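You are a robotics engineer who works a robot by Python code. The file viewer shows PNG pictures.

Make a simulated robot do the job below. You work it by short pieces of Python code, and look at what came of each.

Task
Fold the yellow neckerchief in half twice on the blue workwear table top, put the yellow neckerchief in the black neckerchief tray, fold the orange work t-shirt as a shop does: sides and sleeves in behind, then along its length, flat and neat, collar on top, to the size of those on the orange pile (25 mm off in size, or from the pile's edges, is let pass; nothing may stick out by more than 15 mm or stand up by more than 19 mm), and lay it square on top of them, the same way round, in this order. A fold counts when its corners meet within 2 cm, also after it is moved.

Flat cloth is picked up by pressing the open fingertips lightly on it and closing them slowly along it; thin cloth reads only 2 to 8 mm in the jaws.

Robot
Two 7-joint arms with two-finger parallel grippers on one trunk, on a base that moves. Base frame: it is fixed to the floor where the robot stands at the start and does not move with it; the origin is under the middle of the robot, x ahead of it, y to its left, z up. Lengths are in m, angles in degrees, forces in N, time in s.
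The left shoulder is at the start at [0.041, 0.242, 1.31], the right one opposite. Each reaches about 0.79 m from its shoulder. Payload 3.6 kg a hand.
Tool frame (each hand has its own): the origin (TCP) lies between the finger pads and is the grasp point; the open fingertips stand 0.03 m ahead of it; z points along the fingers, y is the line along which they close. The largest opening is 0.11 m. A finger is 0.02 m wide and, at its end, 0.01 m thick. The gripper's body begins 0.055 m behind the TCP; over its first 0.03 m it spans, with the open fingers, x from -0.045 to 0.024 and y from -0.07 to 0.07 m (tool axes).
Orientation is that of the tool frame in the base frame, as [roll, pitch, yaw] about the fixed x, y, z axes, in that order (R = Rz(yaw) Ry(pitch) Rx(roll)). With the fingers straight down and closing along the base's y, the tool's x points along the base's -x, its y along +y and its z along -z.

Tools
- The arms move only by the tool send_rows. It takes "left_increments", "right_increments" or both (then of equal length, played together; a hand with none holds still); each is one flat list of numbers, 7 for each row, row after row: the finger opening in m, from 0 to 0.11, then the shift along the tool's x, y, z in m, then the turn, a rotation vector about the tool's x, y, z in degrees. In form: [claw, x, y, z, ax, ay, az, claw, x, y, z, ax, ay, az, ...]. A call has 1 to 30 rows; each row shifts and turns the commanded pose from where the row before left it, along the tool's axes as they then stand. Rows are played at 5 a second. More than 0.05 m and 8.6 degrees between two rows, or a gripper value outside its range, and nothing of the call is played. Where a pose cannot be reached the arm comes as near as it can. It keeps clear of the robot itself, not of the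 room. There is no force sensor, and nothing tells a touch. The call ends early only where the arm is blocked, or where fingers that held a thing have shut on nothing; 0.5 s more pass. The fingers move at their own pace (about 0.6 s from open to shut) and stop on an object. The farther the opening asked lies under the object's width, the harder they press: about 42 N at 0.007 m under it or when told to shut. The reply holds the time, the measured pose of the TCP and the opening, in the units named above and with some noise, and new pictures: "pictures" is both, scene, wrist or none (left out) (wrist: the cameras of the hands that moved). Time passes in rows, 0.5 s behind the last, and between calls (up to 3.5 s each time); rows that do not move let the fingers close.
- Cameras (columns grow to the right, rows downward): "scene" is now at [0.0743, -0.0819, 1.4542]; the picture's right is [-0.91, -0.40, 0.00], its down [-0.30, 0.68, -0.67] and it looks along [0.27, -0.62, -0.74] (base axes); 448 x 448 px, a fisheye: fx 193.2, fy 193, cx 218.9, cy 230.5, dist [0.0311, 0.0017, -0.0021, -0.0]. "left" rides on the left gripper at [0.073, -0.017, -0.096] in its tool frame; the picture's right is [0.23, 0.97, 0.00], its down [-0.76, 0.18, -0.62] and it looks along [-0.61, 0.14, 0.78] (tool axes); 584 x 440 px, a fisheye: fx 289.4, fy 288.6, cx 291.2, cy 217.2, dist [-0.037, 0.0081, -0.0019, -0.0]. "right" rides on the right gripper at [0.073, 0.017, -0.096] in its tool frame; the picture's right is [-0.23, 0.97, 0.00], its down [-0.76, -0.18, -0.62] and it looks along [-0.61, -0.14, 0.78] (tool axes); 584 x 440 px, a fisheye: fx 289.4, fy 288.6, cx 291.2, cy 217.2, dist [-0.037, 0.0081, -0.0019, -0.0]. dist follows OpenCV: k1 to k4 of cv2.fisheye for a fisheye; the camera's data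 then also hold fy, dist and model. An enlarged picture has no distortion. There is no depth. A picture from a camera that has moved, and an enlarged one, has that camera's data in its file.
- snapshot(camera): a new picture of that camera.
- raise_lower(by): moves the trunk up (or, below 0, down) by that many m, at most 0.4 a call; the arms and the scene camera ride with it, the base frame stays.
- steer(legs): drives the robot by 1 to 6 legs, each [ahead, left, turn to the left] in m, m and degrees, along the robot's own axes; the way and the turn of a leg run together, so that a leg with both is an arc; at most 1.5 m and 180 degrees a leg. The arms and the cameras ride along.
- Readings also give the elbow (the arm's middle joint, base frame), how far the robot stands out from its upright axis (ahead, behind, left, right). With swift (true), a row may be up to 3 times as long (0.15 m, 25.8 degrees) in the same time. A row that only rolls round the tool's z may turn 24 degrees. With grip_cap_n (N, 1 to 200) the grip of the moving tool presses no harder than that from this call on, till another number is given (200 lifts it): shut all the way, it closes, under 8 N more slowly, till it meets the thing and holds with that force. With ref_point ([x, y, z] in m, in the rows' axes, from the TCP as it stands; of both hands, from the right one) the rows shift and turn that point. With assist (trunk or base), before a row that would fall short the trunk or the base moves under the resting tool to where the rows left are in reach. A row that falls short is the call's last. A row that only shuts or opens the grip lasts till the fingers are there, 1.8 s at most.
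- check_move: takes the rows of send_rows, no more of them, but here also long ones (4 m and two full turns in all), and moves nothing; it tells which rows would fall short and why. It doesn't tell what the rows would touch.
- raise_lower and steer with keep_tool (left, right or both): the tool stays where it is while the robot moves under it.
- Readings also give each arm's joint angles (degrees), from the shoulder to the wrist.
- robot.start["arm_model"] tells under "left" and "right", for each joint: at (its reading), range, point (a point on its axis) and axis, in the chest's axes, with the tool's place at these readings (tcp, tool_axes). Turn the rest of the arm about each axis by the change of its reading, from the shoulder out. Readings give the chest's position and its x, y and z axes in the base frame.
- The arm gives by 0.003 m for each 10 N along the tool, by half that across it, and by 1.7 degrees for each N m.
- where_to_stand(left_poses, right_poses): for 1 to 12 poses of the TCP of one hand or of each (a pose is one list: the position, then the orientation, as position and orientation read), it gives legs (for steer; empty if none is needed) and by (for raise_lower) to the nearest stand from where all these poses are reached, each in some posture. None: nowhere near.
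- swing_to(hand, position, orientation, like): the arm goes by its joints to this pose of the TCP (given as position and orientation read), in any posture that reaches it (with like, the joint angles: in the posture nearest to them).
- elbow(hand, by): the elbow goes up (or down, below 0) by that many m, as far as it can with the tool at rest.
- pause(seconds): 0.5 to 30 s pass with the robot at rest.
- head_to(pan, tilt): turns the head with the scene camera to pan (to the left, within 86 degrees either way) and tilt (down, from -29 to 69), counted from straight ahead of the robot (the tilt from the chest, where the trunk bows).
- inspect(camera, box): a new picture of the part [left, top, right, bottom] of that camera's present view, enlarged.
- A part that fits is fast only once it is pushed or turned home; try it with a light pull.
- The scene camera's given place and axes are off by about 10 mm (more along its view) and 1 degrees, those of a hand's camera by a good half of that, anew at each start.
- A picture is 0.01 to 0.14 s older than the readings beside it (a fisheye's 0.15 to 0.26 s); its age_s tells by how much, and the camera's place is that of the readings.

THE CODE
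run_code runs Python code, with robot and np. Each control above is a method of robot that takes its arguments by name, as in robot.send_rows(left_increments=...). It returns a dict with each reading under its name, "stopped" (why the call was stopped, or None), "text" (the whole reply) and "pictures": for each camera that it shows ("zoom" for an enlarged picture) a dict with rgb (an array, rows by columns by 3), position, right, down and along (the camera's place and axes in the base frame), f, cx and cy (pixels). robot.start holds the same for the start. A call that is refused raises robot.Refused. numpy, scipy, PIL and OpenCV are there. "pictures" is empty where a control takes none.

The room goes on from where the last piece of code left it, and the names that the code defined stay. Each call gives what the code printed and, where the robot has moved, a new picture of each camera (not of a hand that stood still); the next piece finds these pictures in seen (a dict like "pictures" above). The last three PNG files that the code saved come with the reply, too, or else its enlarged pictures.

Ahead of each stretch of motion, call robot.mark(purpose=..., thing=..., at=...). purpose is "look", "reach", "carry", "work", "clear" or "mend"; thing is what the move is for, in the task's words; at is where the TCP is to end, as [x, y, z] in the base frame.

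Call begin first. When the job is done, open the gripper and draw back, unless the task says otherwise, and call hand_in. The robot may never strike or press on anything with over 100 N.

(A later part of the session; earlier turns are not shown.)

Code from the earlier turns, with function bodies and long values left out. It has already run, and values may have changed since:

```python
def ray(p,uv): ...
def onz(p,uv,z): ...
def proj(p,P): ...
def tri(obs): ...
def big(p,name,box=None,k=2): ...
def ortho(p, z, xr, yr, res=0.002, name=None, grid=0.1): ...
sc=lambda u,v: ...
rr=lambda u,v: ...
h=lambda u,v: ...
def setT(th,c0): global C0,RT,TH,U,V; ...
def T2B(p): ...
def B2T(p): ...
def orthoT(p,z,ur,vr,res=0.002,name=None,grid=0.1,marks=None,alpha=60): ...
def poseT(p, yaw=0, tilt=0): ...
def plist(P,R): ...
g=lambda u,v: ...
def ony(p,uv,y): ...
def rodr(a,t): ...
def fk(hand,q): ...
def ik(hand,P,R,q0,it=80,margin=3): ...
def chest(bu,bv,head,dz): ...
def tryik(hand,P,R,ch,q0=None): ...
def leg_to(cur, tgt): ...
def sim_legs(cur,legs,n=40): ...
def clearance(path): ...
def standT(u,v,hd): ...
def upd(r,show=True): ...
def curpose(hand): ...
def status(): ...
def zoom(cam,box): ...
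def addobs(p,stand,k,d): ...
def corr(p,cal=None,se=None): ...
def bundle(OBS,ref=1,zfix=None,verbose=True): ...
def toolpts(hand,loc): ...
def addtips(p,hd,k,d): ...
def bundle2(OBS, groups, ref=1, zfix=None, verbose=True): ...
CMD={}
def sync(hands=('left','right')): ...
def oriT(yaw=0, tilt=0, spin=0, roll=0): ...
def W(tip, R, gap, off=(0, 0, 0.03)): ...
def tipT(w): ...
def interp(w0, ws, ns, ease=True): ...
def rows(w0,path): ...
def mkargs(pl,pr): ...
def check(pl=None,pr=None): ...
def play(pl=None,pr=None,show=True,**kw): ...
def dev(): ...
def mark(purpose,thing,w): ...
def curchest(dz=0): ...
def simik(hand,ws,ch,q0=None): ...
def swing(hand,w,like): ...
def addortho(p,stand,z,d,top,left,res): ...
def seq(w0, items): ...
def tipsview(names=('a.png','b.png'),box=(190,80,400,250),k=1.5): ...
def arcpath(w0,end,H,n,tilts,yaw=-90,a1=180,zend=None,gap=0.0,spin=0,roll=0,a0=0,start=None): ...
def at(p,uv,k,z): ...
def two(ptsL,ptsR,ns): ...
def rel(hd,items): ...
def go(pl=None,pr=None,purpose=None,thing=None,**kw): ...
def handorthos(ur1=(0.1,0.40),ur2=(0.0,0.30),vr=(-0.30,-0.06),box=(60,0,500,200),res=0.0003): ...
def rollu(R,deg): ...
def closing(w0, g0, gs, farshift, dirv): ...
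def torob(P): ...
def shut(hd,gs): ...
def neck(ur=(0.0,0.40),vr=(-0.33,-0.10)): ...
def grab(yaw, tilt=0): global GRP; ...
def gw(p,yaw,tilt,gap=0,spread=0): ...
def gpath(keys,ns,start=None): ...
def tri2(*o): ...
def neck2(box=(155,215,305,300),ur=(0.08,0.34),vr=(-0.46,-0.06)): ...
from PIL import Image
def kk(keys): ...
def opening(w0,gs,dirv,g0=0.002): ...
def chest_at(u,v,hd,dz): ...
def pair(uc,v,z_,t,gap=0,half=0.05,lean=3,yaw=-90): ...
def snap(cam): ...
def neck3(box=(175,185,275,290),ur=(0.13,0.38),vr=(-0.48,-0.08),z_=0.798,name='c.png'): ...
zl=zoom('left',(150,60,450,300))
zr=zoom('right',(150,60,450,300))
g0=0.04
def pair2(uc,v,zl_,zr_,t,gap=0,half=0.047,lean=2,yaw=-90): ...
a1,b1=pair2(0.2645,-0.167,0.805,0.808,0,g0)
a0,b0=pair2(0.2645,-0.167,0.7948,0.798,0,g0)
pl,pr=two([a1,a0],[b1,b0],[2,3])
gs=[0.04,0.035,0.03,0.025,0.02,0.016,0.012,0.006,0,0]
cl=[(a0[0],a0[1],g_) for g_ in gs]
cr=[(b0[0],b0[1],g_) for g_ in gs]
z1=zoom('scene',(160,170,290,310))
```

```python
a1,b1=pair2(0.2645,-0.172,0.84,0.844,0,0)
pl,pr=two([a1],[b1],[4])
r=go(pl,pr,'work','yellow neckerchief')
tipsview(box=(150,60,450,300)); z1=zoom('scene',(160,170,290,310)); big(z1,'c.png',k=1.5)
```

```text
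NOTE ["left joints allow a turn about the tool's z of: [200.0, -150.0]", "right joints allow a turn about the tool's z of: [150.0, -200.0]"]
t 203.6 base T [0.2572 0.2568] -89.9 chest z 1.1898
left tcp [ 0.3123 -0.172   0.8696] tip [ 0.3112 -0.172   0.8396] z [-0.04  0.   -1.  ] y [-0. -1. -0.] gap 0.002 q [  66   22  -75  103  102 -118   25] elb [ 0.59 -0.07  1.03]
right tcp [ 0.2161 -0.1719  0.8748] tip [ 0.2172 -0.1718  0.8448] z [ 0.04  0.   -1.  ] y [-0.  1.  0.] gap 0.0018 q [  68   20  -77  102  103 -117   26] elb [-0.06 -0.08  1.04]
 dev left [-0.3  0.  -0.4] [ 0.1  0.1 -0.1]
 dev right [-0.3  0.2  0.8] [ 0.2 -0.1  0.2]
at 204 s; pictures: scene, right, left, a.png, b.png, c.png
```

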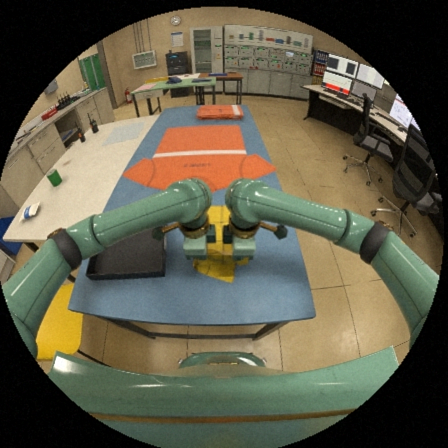

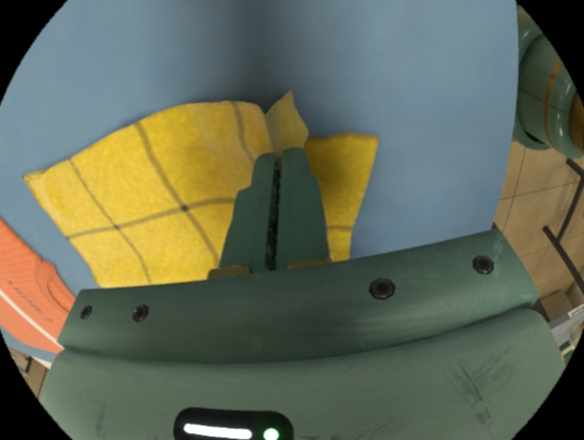

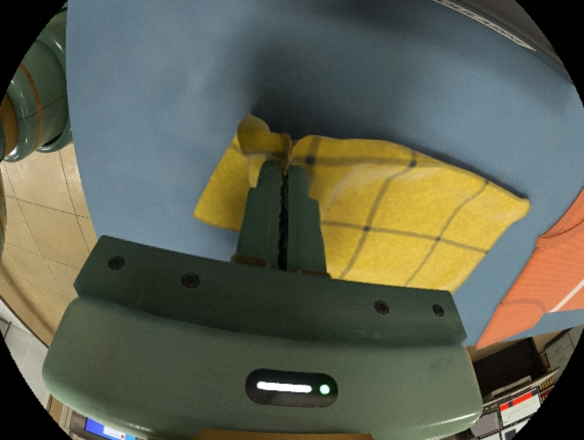

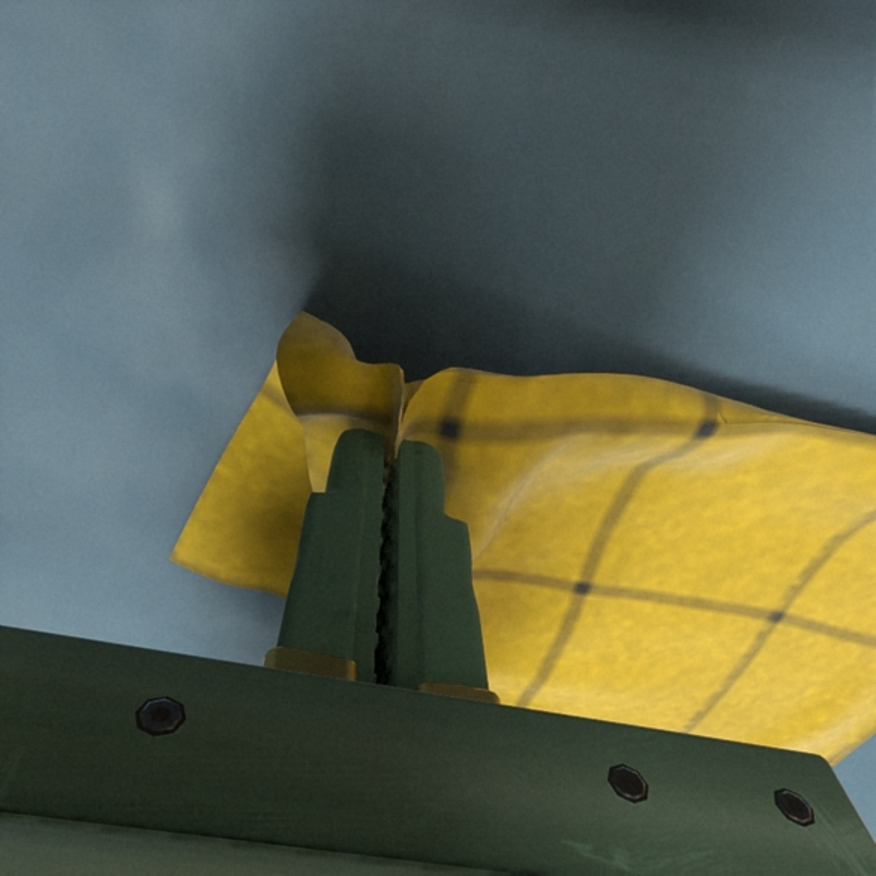

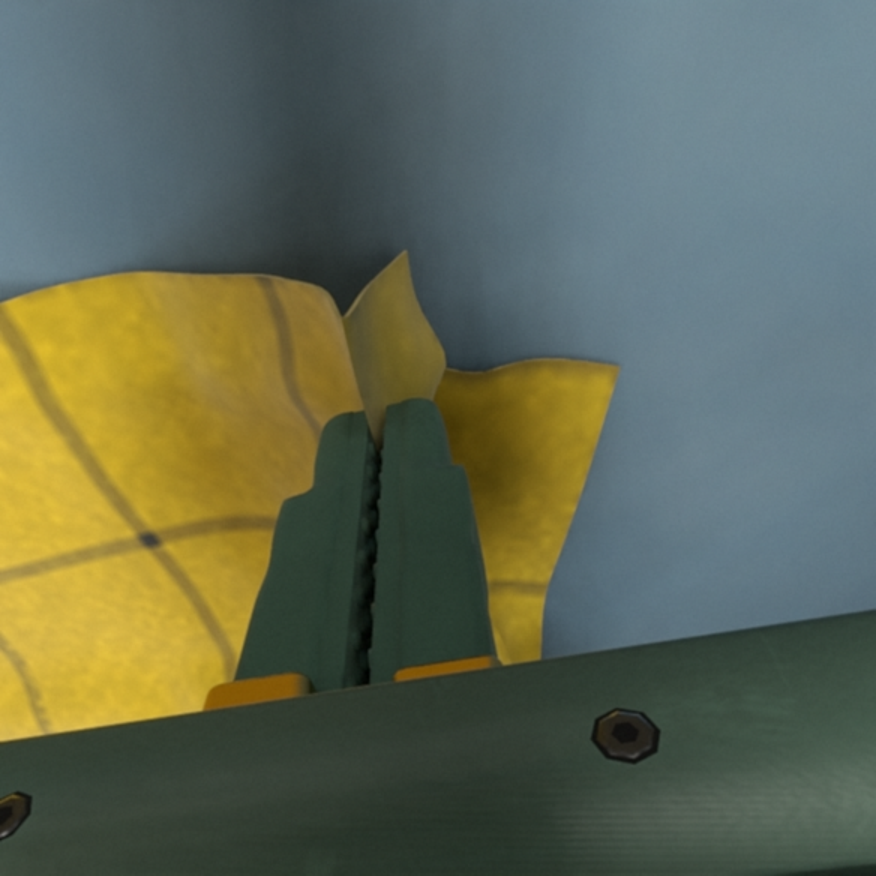

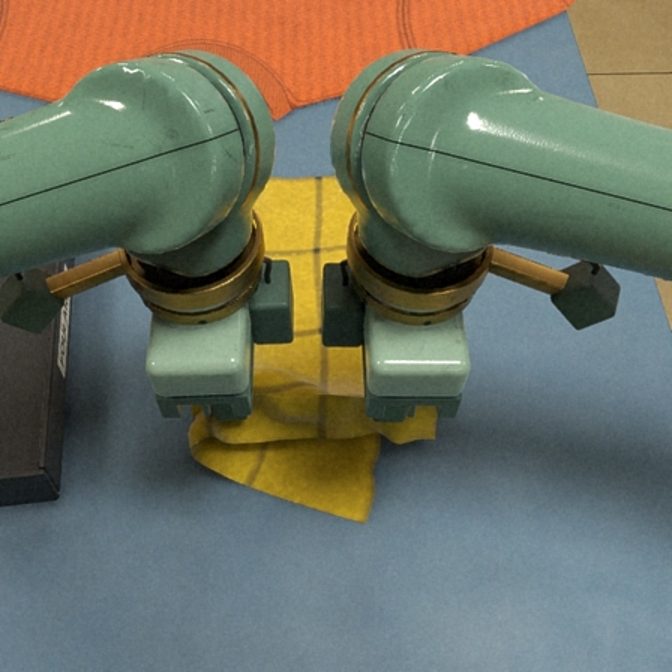

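```python
import linecache
ks=[k for k in linecache.cache if k.startswith('code')]
ks=sorted(ks,key=lambda s_:int(s_[4:]))
print(len(ks))
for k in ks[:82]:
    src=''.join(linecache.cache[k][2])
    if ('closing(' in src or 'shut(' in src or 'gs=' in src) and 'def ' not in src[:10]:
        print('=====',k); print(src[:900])
```

```text
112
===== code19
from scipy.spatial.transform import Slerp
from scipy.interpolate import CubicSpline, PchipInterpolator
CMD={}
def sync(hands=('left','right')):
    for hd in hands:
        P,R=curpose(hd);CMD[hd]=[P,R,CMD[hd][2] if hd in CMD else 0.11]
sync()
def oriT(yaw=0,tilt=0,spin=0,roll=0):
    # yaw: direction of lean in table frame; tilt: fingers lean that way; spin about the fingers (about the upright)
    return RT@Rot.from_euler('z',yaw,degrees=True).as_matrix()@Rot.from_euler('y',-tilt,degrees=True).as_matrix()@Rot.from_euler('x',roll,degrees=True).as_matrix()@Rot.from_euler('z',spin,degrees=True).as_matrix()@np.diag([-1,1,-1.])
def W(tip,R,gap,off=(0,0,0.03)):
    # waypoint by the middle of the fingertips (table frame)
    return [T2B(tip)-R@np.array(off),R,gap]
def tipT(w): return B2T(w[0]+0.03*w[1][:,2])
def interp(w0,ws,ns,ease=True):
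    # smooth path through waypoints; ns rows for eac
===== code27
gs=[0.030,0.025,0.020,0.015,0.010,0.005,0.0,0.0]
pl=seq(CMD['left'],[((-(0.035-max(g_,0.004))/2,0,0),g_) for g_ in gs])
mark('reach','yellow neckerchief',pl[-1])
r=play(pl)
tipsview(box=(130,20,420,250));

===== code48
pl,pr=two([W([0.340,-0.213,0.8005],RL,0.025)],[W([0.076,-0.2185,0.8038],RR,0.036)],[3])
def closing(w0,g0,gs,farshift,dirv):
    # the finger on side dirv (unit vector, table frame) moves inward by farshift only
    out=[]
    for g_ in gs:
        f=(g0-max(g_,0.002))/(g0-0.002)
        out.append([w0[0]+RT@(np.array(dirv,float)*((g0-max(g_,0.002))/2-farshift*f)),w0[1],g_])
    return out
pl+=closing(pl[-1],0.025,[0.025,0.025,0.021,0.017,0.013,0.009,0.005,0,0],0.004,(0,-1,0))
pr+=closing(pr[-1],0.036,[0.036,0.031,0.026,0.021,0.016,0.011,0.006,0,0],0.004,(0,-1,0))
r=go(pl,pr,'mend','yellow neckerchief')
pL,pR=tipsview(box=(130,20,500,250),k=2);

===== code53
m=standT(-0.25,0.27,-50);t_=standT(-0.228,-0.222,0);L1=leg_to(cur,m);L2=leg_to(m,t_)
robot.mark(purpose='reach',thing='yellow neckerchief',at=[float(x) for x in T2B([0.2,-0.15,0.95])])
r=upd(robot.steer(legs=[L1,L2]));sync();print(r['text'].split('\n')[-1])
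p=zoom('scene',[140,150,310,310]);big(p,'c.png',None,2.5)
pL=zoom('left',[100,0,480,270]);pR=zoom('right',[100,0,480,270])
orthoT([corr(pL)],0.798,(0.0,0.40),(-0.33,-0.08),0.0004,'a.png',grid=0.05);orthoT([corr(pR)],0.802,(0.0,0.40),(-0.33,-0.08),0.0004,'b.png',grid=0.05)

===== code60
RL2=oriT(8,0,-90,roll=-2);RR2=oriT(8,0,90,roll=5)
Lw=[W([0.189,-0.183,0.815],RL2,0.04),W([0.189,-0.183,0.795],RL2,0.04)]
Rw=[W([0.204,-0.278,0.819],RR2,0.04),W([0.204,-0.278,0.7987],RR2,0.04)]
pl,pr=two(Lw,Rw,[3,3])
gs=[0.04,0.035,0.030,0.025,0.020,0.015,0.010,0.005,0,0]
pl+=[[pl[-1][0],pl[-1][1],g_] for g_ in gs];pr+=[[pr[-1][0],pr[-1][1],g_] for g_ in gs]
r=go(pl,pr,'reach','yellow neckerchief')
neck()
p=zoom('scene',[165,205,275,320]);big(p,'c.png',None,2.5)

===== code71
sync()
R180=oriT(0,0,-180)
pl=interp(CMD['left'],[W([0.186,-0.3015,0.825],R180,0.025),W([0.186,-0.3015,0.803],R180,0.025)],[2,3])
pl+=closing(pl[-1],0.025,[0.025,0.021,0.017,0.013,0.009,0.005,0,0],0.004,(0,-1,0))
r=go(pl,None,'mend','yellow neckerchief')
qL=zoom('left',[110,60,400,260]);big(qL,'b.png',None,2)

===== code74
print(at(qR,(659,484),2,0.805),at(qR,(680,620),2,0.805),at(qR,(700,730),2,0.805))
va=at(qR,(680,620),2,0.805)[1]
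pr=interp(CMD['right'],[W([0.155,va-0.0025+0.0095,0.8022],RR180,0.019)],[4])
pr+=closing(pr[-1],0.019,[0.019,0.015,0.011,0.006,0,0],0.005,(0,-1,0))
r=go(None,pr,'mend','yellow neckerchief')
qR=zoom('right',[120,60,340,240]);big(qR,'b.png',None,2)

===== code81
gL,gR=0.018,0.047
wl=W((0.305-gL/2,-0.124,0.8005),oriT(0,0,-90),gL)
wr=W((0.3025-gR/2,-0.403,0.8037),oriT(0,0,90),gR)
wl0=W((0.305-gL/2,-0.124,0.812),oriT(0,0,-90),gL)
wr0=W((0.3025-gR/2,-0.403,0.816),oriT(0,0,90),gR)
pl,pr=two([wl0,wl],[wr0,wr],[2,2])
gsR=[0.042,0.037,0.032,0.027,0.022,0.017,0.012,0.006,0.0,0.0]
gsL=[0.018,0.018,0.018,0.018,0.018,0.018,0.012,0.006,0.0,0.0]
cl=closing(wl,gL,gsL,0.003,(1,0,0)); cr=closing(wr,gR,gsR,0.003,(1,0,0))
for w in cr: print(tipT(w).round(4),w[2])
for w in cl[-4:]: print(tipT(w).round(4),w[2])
at 204 s; pictures: none, as the robot has not moved
```

```python
zl=zoom('left',(150,60,450,300)); zr=zoom('right',(150,60,450,300)); z1=zoom('scene',(160,170,290,310))
print('bottom corner',tri2((zr,(620,366),1.5),(z1,(366,521),1.5)),tri2((zl,(171,559),1.5),(z1,(366,521),1.5)))
print('top corner',tri2((zr,(406,250),1.5),(z1,(434,440),1.5)))
print('bottom edge',[at(zr,uv,1.5,0.801).round(4).tolist() for uv in [(620,366),(550,358),(445,368),(548,590)]])
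print('crease end',tri2((zl,(303,312),1.5),(z1,(190,450),1.5)))
print('far corner',at(zr,(0,300),1.5,0.801))
p_=zoom('scene',(195,225,255,290)); big(p_,'a.png',k=1.5)
```

```text
Traceback (most recent call last):
  File "code113", line 2, in <module>
    print('bottom corner',tri2((zr,(620,366),1.5),(z1,(366,521),1.5)),tri2((zl,(171,559),1.5),(z1,(366,521),1.5)))
                          ~~~~^^^^^^^^^^^^^^^^^^^^^^^^^^^^^^^^^^^^^^^
  File "code66", line 3, in tri2
    X,e=tri([(corr(p),kk(uv,k)) for p,uv,k in o]);return np.round(B2T(X),4),np.round(e,4)
                      ~~^^^^^^
TypeError: kk() takes 1 positional argument but 2 were given
at 204 s; pictures: 384_zoom.png, 385_zoom.png, 386_zoom.png
```

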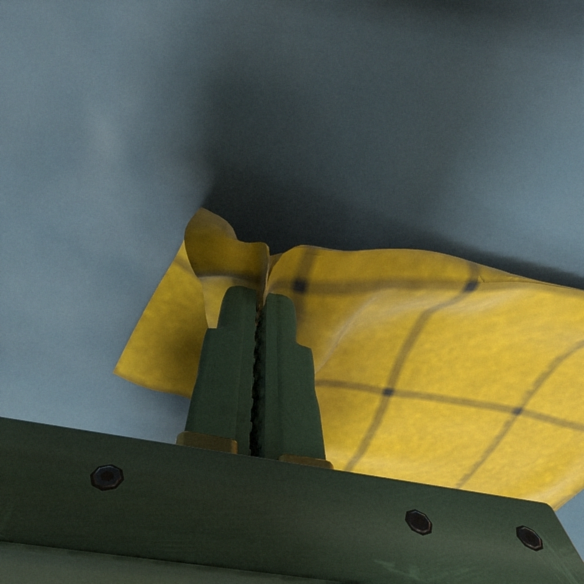

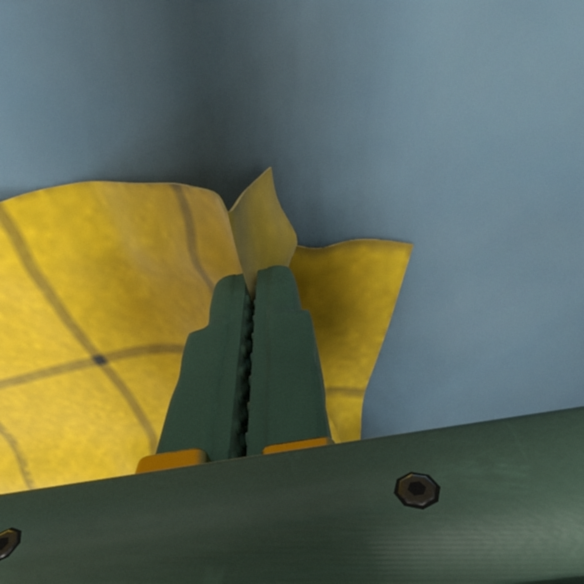

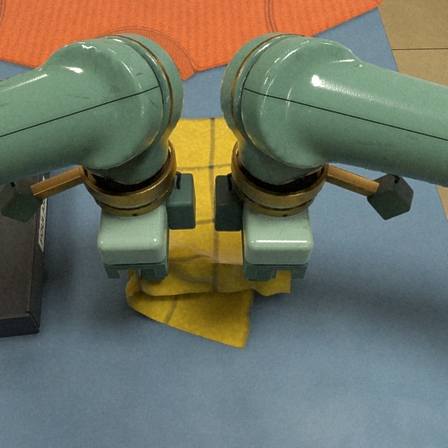

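```python
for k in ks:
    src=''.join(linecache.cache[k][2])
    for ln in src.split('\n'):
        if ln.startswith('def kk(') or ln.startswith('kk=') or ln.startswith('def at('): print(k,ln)
def kk(uv,k): return ((uv[0]+0.5)/k-0.5,(uv[1]+0.5)/k-0.5)
print('bottom corner',tri2((zr,(620,366),1.5),(z1,(366,521),1.5)),tri2((zl,(171,559),1.5),(z1,(366,521),1.5)))
print('top corner',tri2((zr,(406,250),1.5),(z1,(434,440),1.5)))
print('bottom edge',[at(zr,uv,1.5,0.801).round(4).tolist() for uv in [(620,366),(550,358),(445,368),(548,590)]])
print('crease end',tri2((zl,(303,312),1.5),(z1,(190,450),1.5)))
```

```text
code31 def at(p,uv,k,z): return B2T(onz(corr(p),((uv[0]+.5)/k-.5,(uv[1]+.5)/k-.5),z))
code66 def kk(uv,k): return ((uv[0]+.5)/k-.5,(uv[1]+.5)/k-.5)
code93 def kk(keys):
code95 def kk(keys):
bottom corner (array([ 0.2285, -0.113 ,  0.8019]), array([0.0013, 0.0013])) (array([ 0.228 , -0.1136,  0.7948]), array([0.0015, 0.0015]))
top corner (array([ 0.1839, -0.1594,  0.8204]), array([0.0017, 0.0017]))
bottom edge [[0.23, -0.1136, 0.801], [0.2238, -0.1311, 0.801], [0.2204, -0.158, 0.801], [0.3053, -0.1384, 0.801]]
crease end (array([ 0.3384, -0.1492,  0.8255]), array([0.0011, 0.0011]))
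at 204 s; pictures: none, as the robot has not moved
```

```python
print(grab(-90))
pl,pr=gpath([([0.270,-0.172,0.830],-90,0),([0.294,-0.174,0.812],-93,0)],[2,3])
r=go(pl,pr,'mend','yellow neckerchief')
zl,zr=tipsview(box=(150,60,450,300)); z1=zoom('scene',(160,170,290,310)); big(z1,'c.png',k=1.5)
```

```text
[ 0.2645 -0.172   0.842 ]
NOTE ["left joints allow a turn about the tool's z of: [190.0, -160.0]", "right joints allow a turn about the tool's z of: [150.0, -200.0]"]
t 205.0 base T [0.2572 0.2568] -89.9 chest z 1.19
left tcp [ 0.3421 -0.1753  0.8402] tip [ 0.341  -0.1753  0.8102] z [-0.04  0.   -1.  ] y [-0.05 -1.    0.  ] gap 0.002 q [  60   26  -72  103   96 -116   16] elb [ 0.61 -0.05  1.01]
right tcp [ 0.2458 -0.171   0.8442] tip [ 0.2469 -0.1711  0.8142] z [ 0.03 -0.01 -1.  ] y [ 0.05  1.   -0.  ] gap 0.0018 q [  65   15  -78   96   96 -114   27] elb [-0.03 -0.08  1.02]
 dev left [0.1 1.2 0.2] [-0.1  0.1  0. ]
 dev right [-0.2  0.4  0.2] [-0.2  0.  -0.1]
at 205 s; pictures: scene, right, left, a.png, b.png, c.png
```

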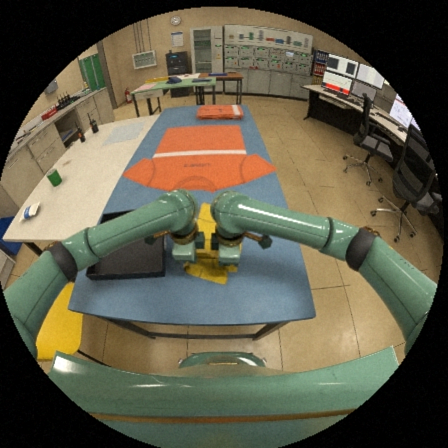

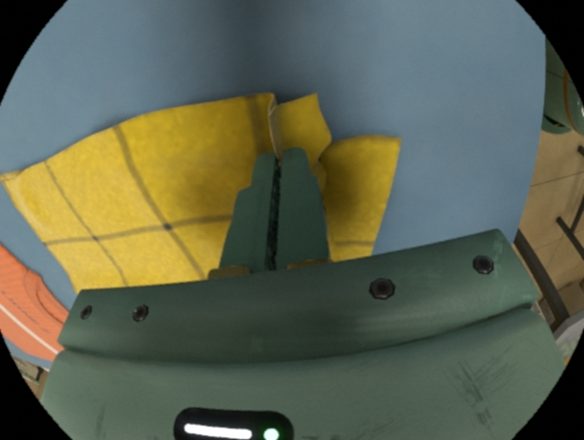

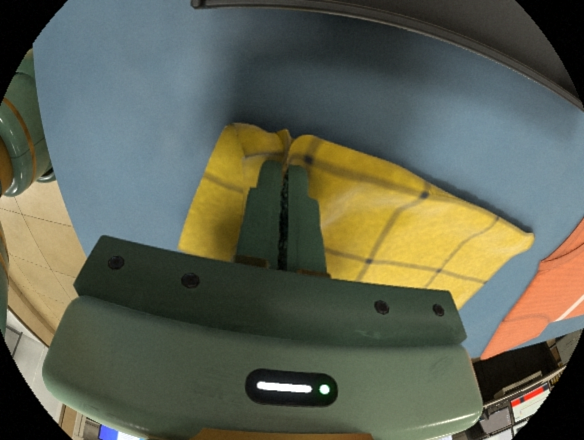

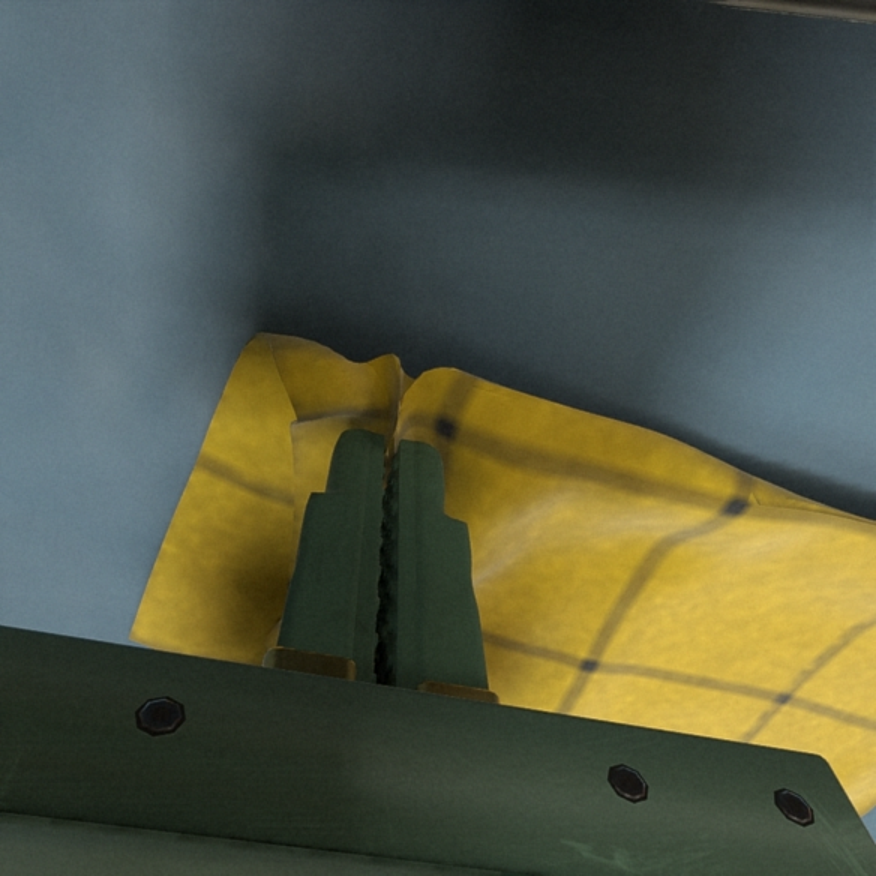

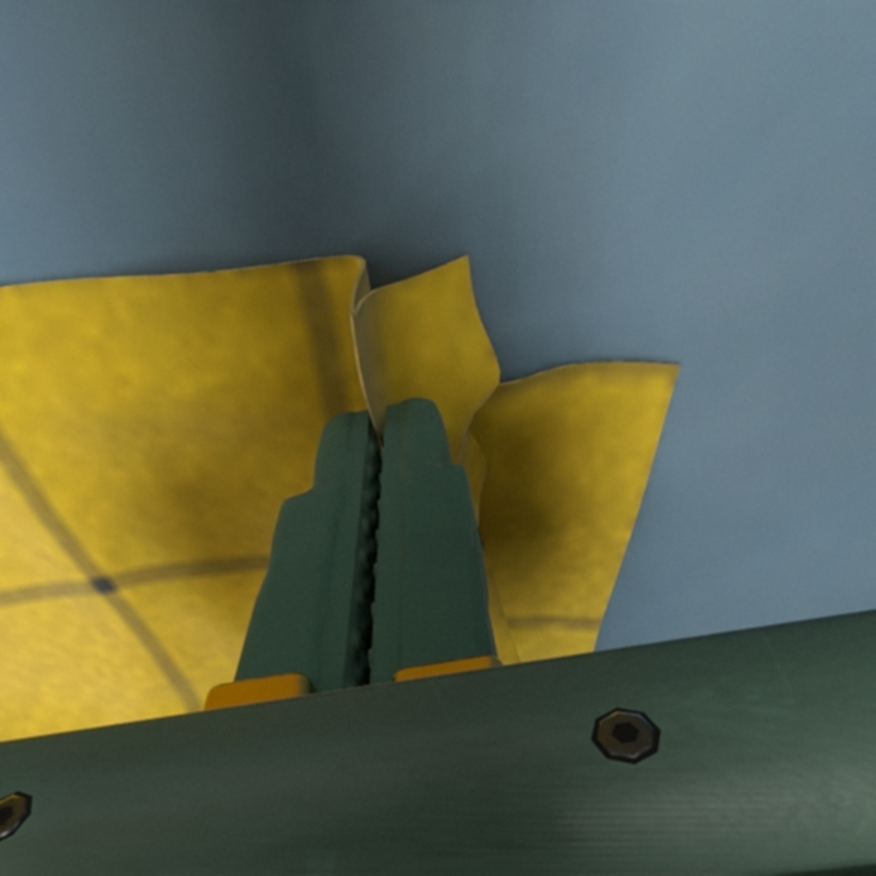

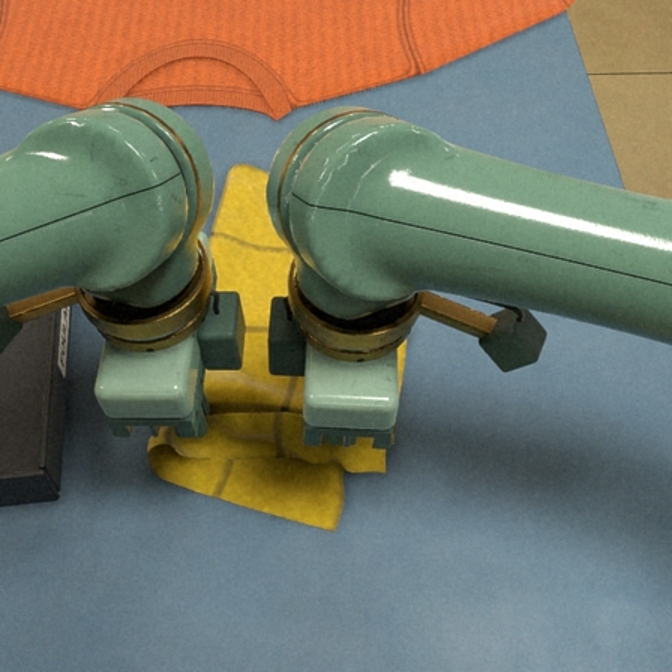

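```python
cb=at(zr,(680,365),1.5,0.801); print(cb.round(4), at(zr,(600,635),1.5,0.801).round(4), at(zr,(580,362),1.5,0.801).round(4), tri2((zr,(468,256),1.5),(z1,(386,473),1.5)))
RR=oriT(-93,0,90,2)
w1=W((0.247,-0.171,0.806),RR,0)
pr=interp(CMD['right'],[w1],[2])
d_=(np.cos(np.radians(-93)),np.sin(np.radians(-93)),0)
pr+=opening(w1,[0.012,0.022,0.032],d_)
RR2=oriT(-96,0,90,12)
pr+=interp(pr[-1],[W((0.247,-0.152,0.835),oriT(-94,0,90,4),0.032),W((cb[0]+0.008,cb[1]+0.008,0.825),RR2,0.032)],[3,4])
r=go(None,pr,'mend','yellow neckerchief')
zl,zr=tipsview(box=(120,60,450,300)); z1=zoom('scene',(160,170,290,310)); big(z1,'c.png',k=1.5)
```

```text
[ 0.2503 -0.1083  0.801 ] [ 0.3287 -0.132   0.801 ] [ 0.2439 -0.1284  0.801 ] (array([ 0.2148, -0.1451,  0.803 ]), array([0.0021, 0.0021]))
NOTE ["right joints allow a turn about the tool's z of: [130.0, -200.0]"]
t 207.7 base T [0.2572 0.2568] -89.9 chest z 1.1907
left tcp [ 0.342  -0.1757  0.8399] tip [ 0.3409 -0.1757  0.8099] z [-0.03  0.   -1.  ] y [-0.05 -1.    0.  ] gap 0.002 q [  60   26  -72  102   96 -116   15] elb [ 0.61 -0.05  1.01]
right tcp [ 0.2521 -0.0994  0.854 ] tip [ 0.2582 -0.1     0.8246] z [ 0.21 -0.02 -0.98] y [0.1  0.99 0.  ] gap 0.0318 q [  59   21  -78  115   89 -108   36] elb [-0.07 -0.05  1.  ]
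 dev left [ 0.   0.7 -0.1] [-0.1  0.   0. ]
 dev right [-0.1  0.3 -0.4] [0.1 0.1 0.1]
at 208 s; pictures: scene, right, a.png, b.png, c.png
```

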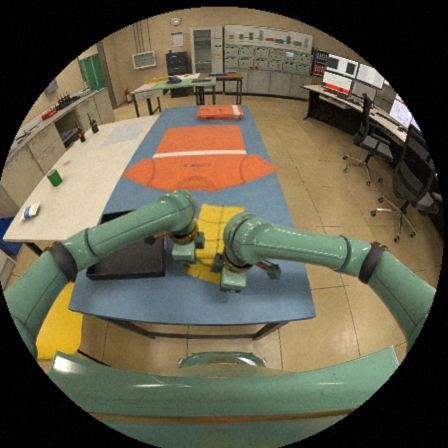

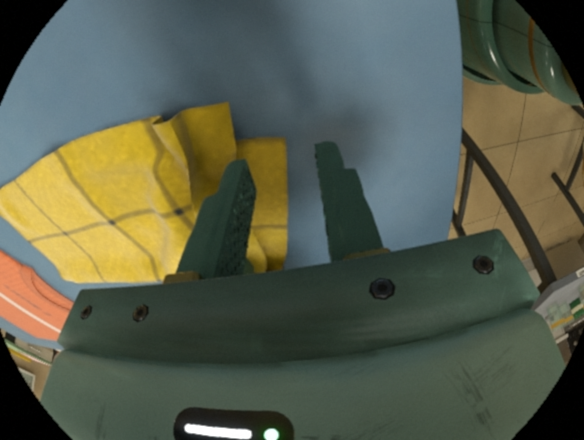

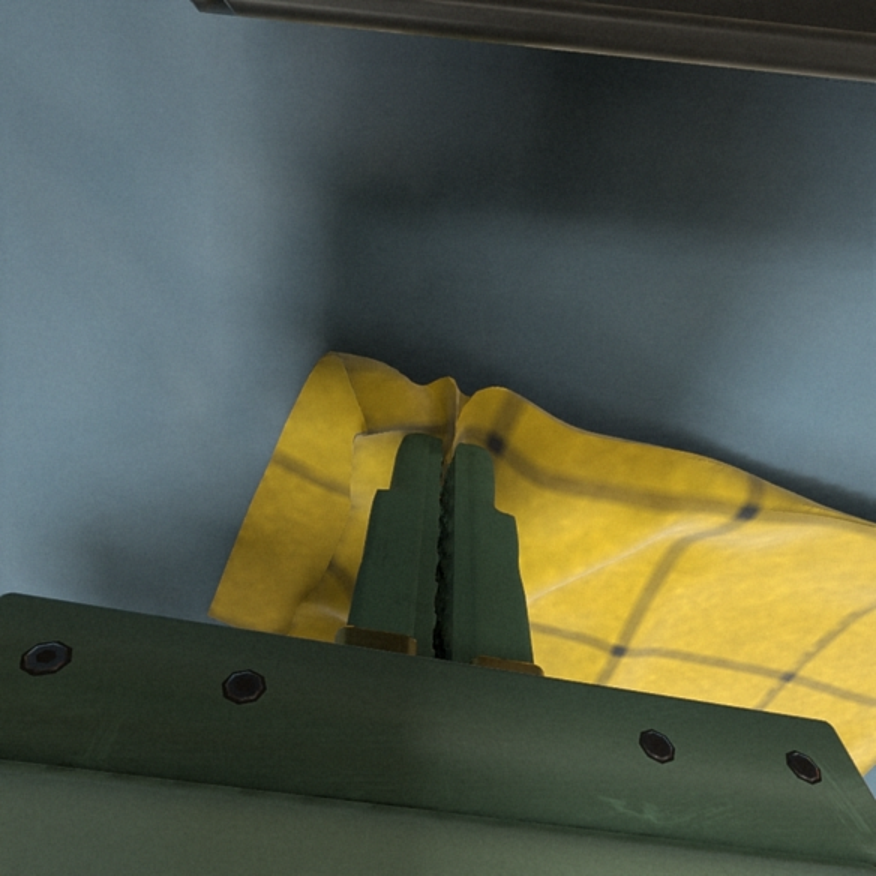

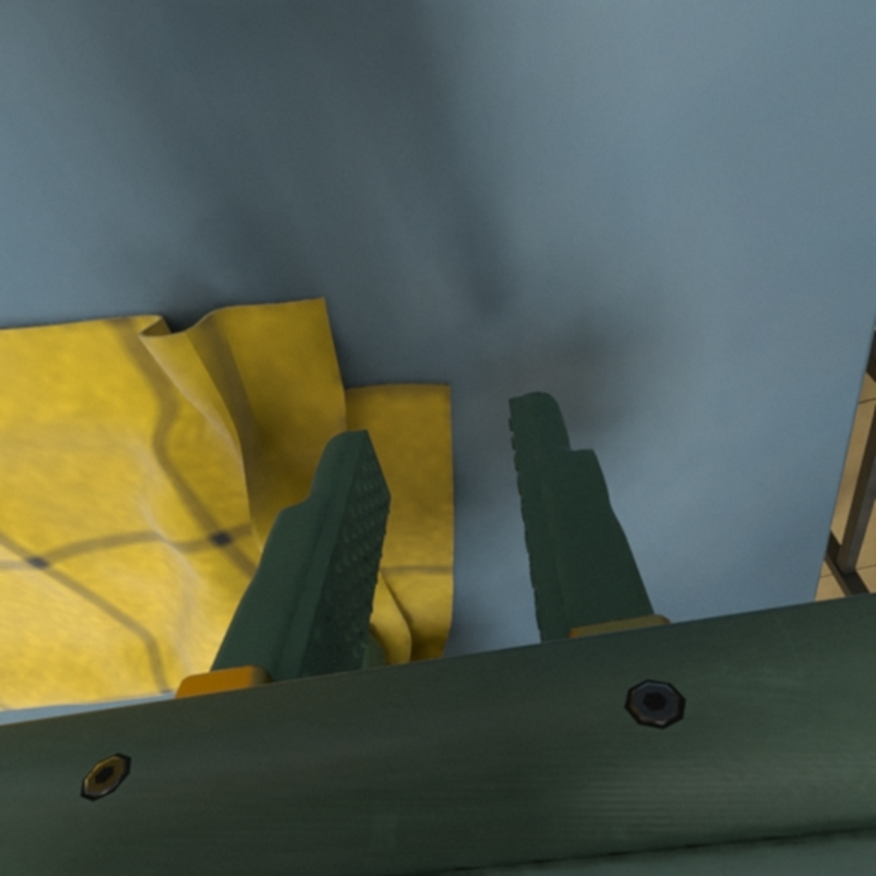

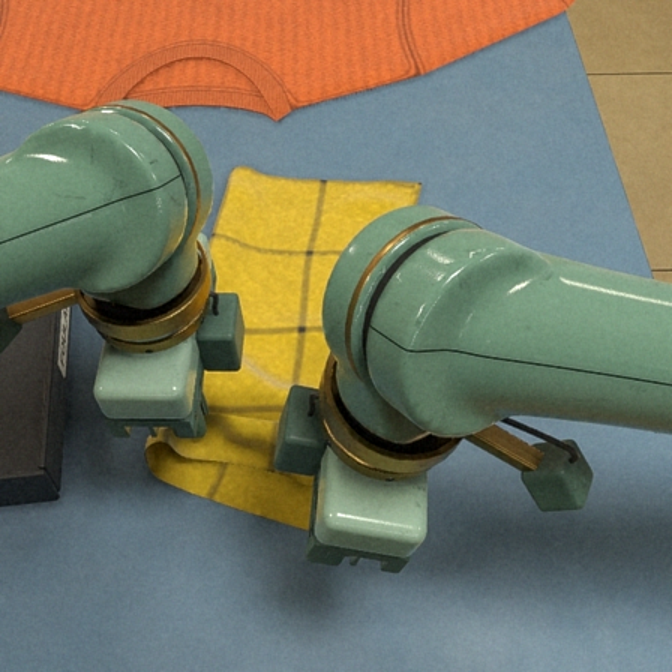

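```python
cb=at(zr,(452,385),1.5,0.801); ct=at(zr,(325,297),1.5,0.802); print(cb.round(4),ct.round(4))
u0,v0=cb[0]+0.016,cb[1]+0.008
pr=interp(CMD['right'],[W((u0,v0,0.808),RR2,0.032),W((u0,v0,0.8012),RR2,0.032),W((u0,v0,0.8012),RR2,0.032),W((u0-0.033,v0-0.002,0.8012),RR2,0.032)],[2,2,1,6])
r=go(None,pr,'mend','yellow neckerchief')
zl,zr=tipsview(box=(120,60,450,300)); z1=zoom('scene',(160,170,290,310)); big(z1,'c.png',k=1.5)
```

```text
[ 0.2556 -0.0964  0.801 ] [ 0.2236 -0.1154  0.802 ]
NOTE ["right joints allow a turn about the tool's z of: [140.0, -200.0]"]
t 210.3 base T [0.2572 0.2568] -89.9 chest z 1.1907
left tcp [ 0.3419 -0.1755  0.8399] tip [ 0.3408 -0.1755  0.8099] z [-0.04  0.   -1.  ] y [-0.05 -1.    0.  ] gap 0.002 q [  60   26  -72  102   96 -116   15] elb [ 0.61 -0.05  1.01]
right tcp [ 0.2334 -0.0898  0.8325] tip [ 0.2397 -0.0905  0.8032] z [ 0.21 -0.02 -0.98] y [ 0.1  1.  -0. ] gap 0.0319 q [  55   25  -78  117   84 -105   33] elb [-0.09 -0.03  0.99]
 dev left [-0.2  1.  -0.1] [-0.1  0.1  0. ]
 dev right [ 1.1 -0.1  2. ] [-0.2 -0.2  0.4]
at 210 s; pictures: scene, right, a.png, b.png, c.png
```

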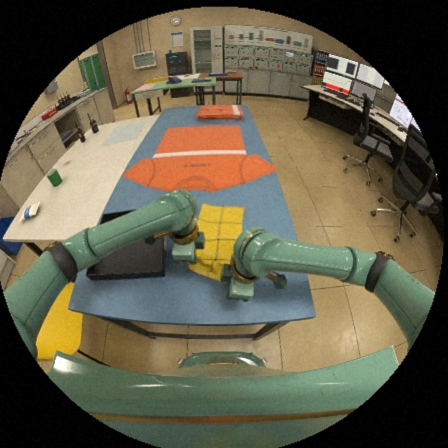

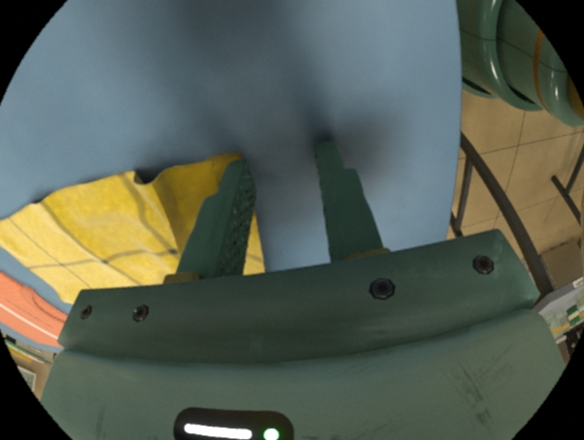

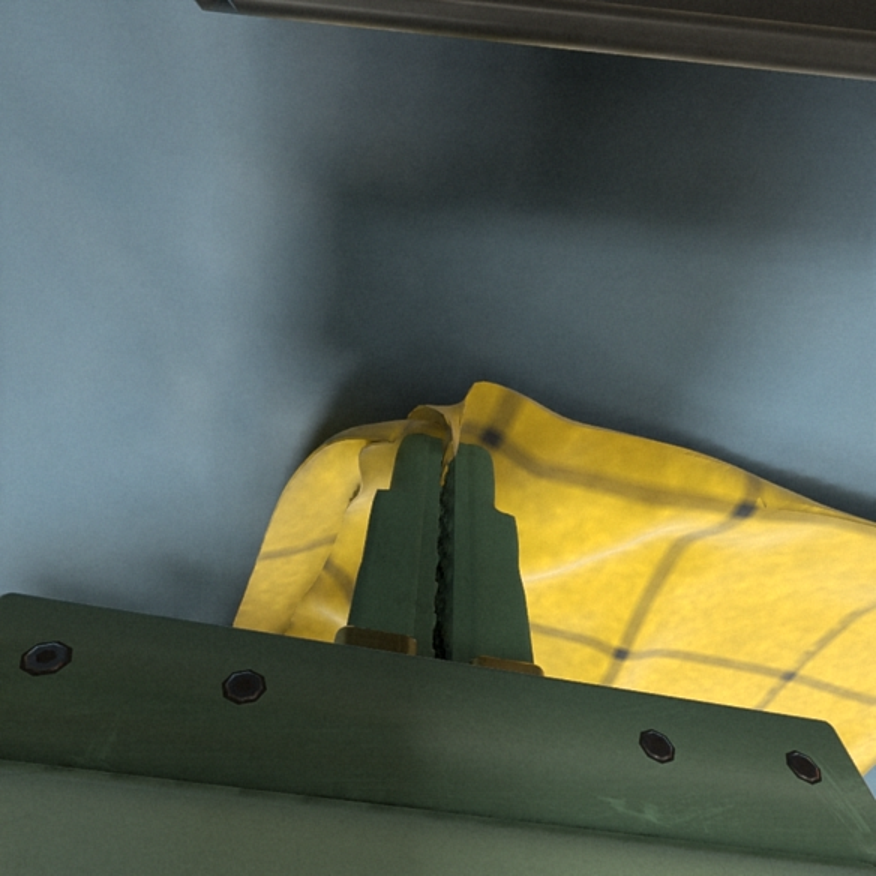

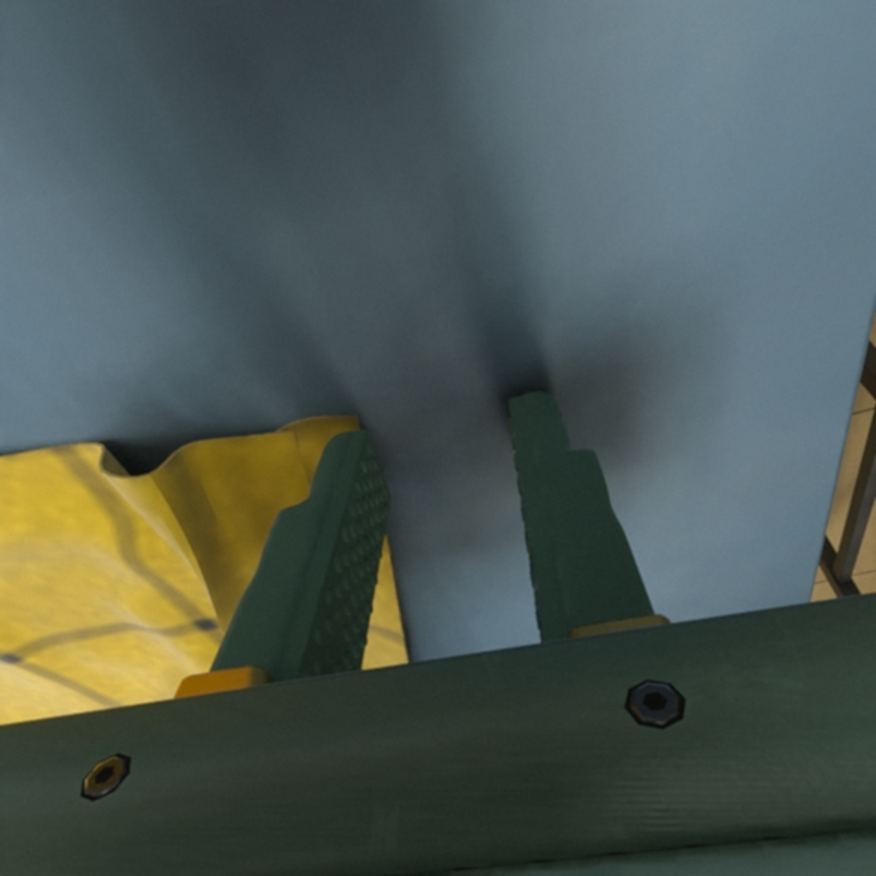

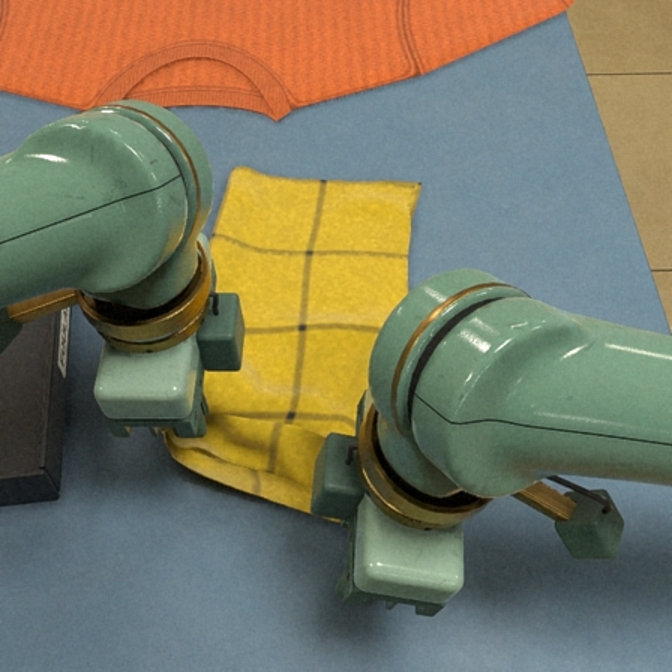

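```python
RL=oriT(-96,0,-90,-2)
w1=W((0.343,-0.1765,0.7995),RL,0)
pl=interp(CMD['left'],[w1],[3])
d_=(np.cos(np.radians(-96)),np.sin(np.radians(-96)),0)
pl+=opening(w1,[0.012,0.02,0.028,0.036,0.042],d_)
t_=tipT(pl[-1])
pl+=interp(pl[-1],[W(t_+np.array([0,0,0.012]),RL,0.042),W(t_+np.array([0.0,0.0,0.04]),RL,0.042)],[2,2])
r=go(pl,None,'mend','yellow neckerchief')
zl,zr=tipsview(box=(120,60,450,300)); z1=zoom('scene',(160,170,290,310)); big(z1,'c.png',k=1.5)
```

```text
NOTE ["left joints allow a turn about the tool's z of: [200.0, -150.0]"]
t 213.3 base T [0.2572 0.2568] -89.9 chest z 1.1907
left tcp [ 0.3455 -0.1555  0.8699] tip [ 0.3444 -0.1554  0.8399] z [-0.04  0.   -1.  ] y [-0.11 -0.99  0.  ] gap 0.0426 q [  64   28  -74  110  102 -119   20] elb [ 0.62 -0.06  1.03]
right tcp [ 0.2328 -0.0895  0.8325] tip [ 0.2391 -0.0902  0.8032] z [ 0.21 -0.02 -0.98] y [ 0.1   0.99 -0.  ] gap 0.0318 q [  55   25  -78  117   85 -105   33] elb [-0.09 -0.03  0.99]
 dev left [-0.7  1.2  0.4] [-0.1  0.1 -0.1]
 dev right [0.5 0.2 2. ] [-0.2 -0.1  0.3]
at 213 s; pictures: scene, left, a.png, b.png, c.png
```

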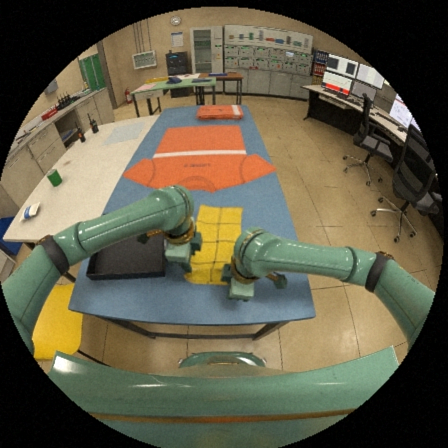

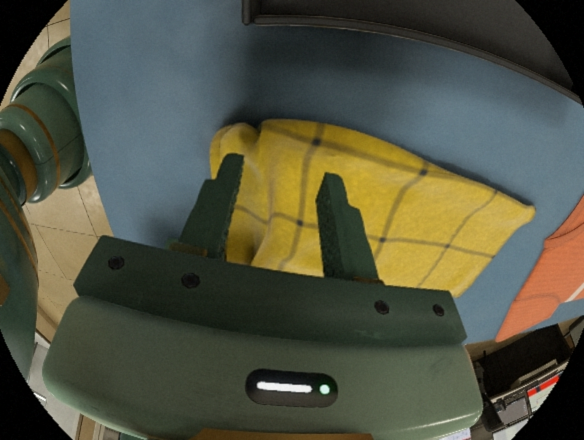

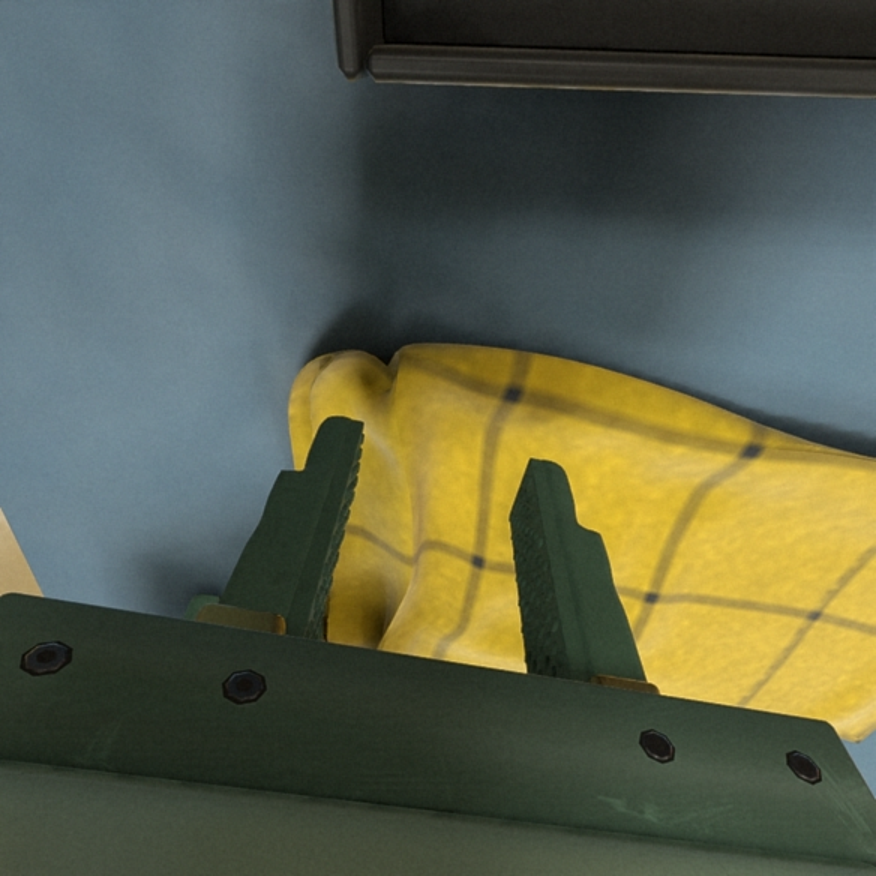

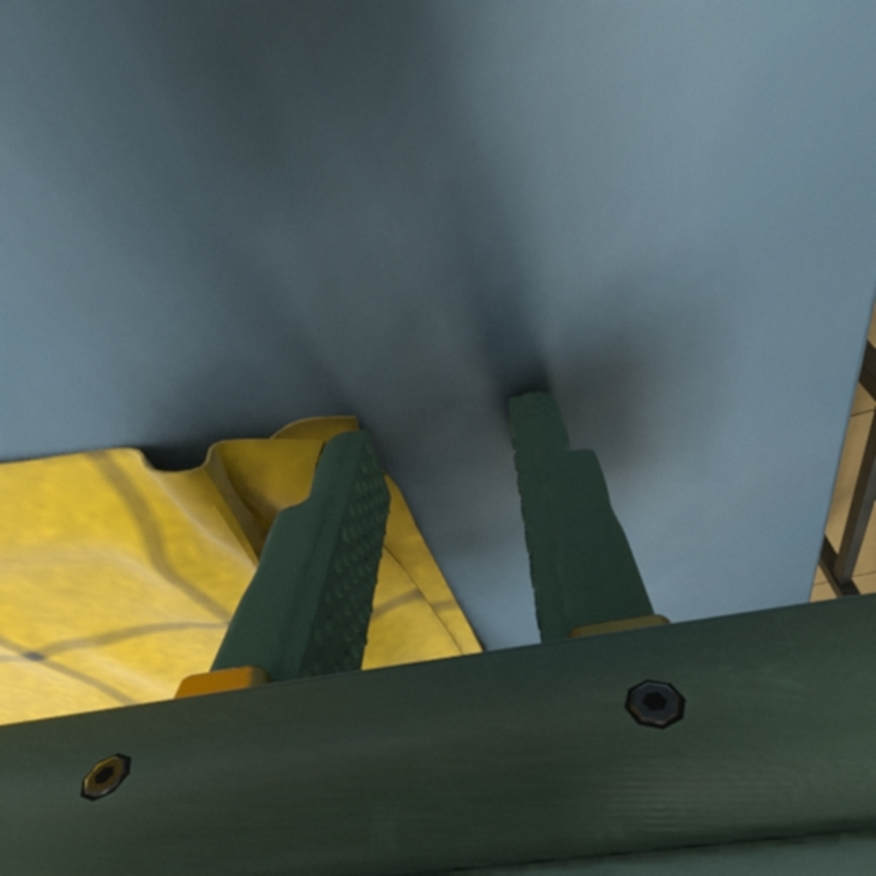

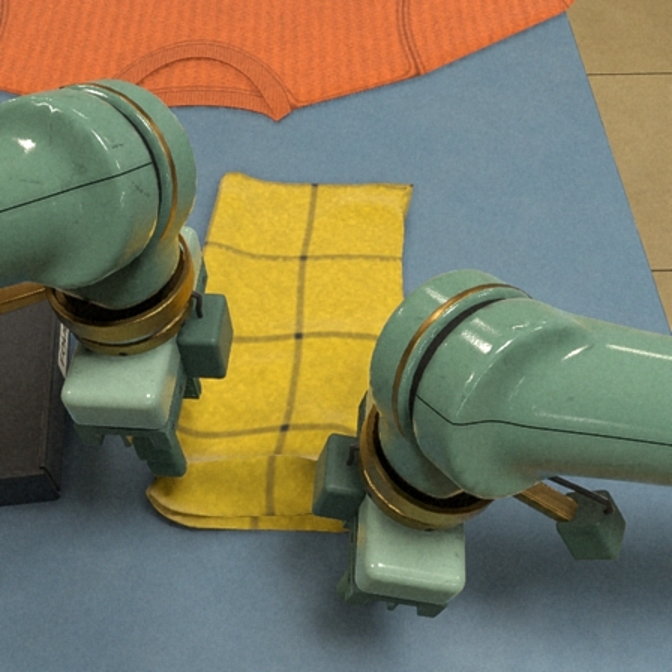

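```python
t_=tipT(CMD['right'])
pr=interp(CMD['right'],[W(t_+np.array([0,0.002,0.02]),RR2,0.032),W((0.232,-0.13,0.85),oriT(-94,0,90,4),0.055)],[2,4])
r=go(None,pr,'mend','yellow neckerchief')
zl,zr=tipsview(box=(120,40,450,280)); z1=zoom('scene',(160,190,290,310)); big(z1,'c.png',k=2)
```

```text
NOTE ["right joints allow a turn about the tool's z of: [140.0, -220.0]"]
t 214.9 base T [0.2572 0.2568] -89.9 chest z 1.1904
left tcp [ 0.3455 -0.1559  0.8696] tip [ 0.3444 -0.1558  0.8396] z [-0.04  0.   -1.  ] y [-0.11 -0.99  0.  ] gap 0.0426 q [  64   28  -74  110  102 -119   20] elb [ 0.62 -0.06  1.03]
right tcp [ 0.2298 -0.1297  0.8796] tip [ 0.232  -0.1299  0.8497] z [ 0.07 -0.01 -1.  ] y [ 0.07  1.   -0.  ] gap 0.0545 q [  68   21  -79  111  102 -116   38] elb [-0.07 -0.08  1.04]
 dev left [-0.7  0.8  0.1] [ 0.   0.1 -0.1]
 dev right [ 0.   0.1 -0.3] [-0.1 -0.3 -0.1]
at 215 s; pictures: scene, right, a.png, b.png, c.png
```

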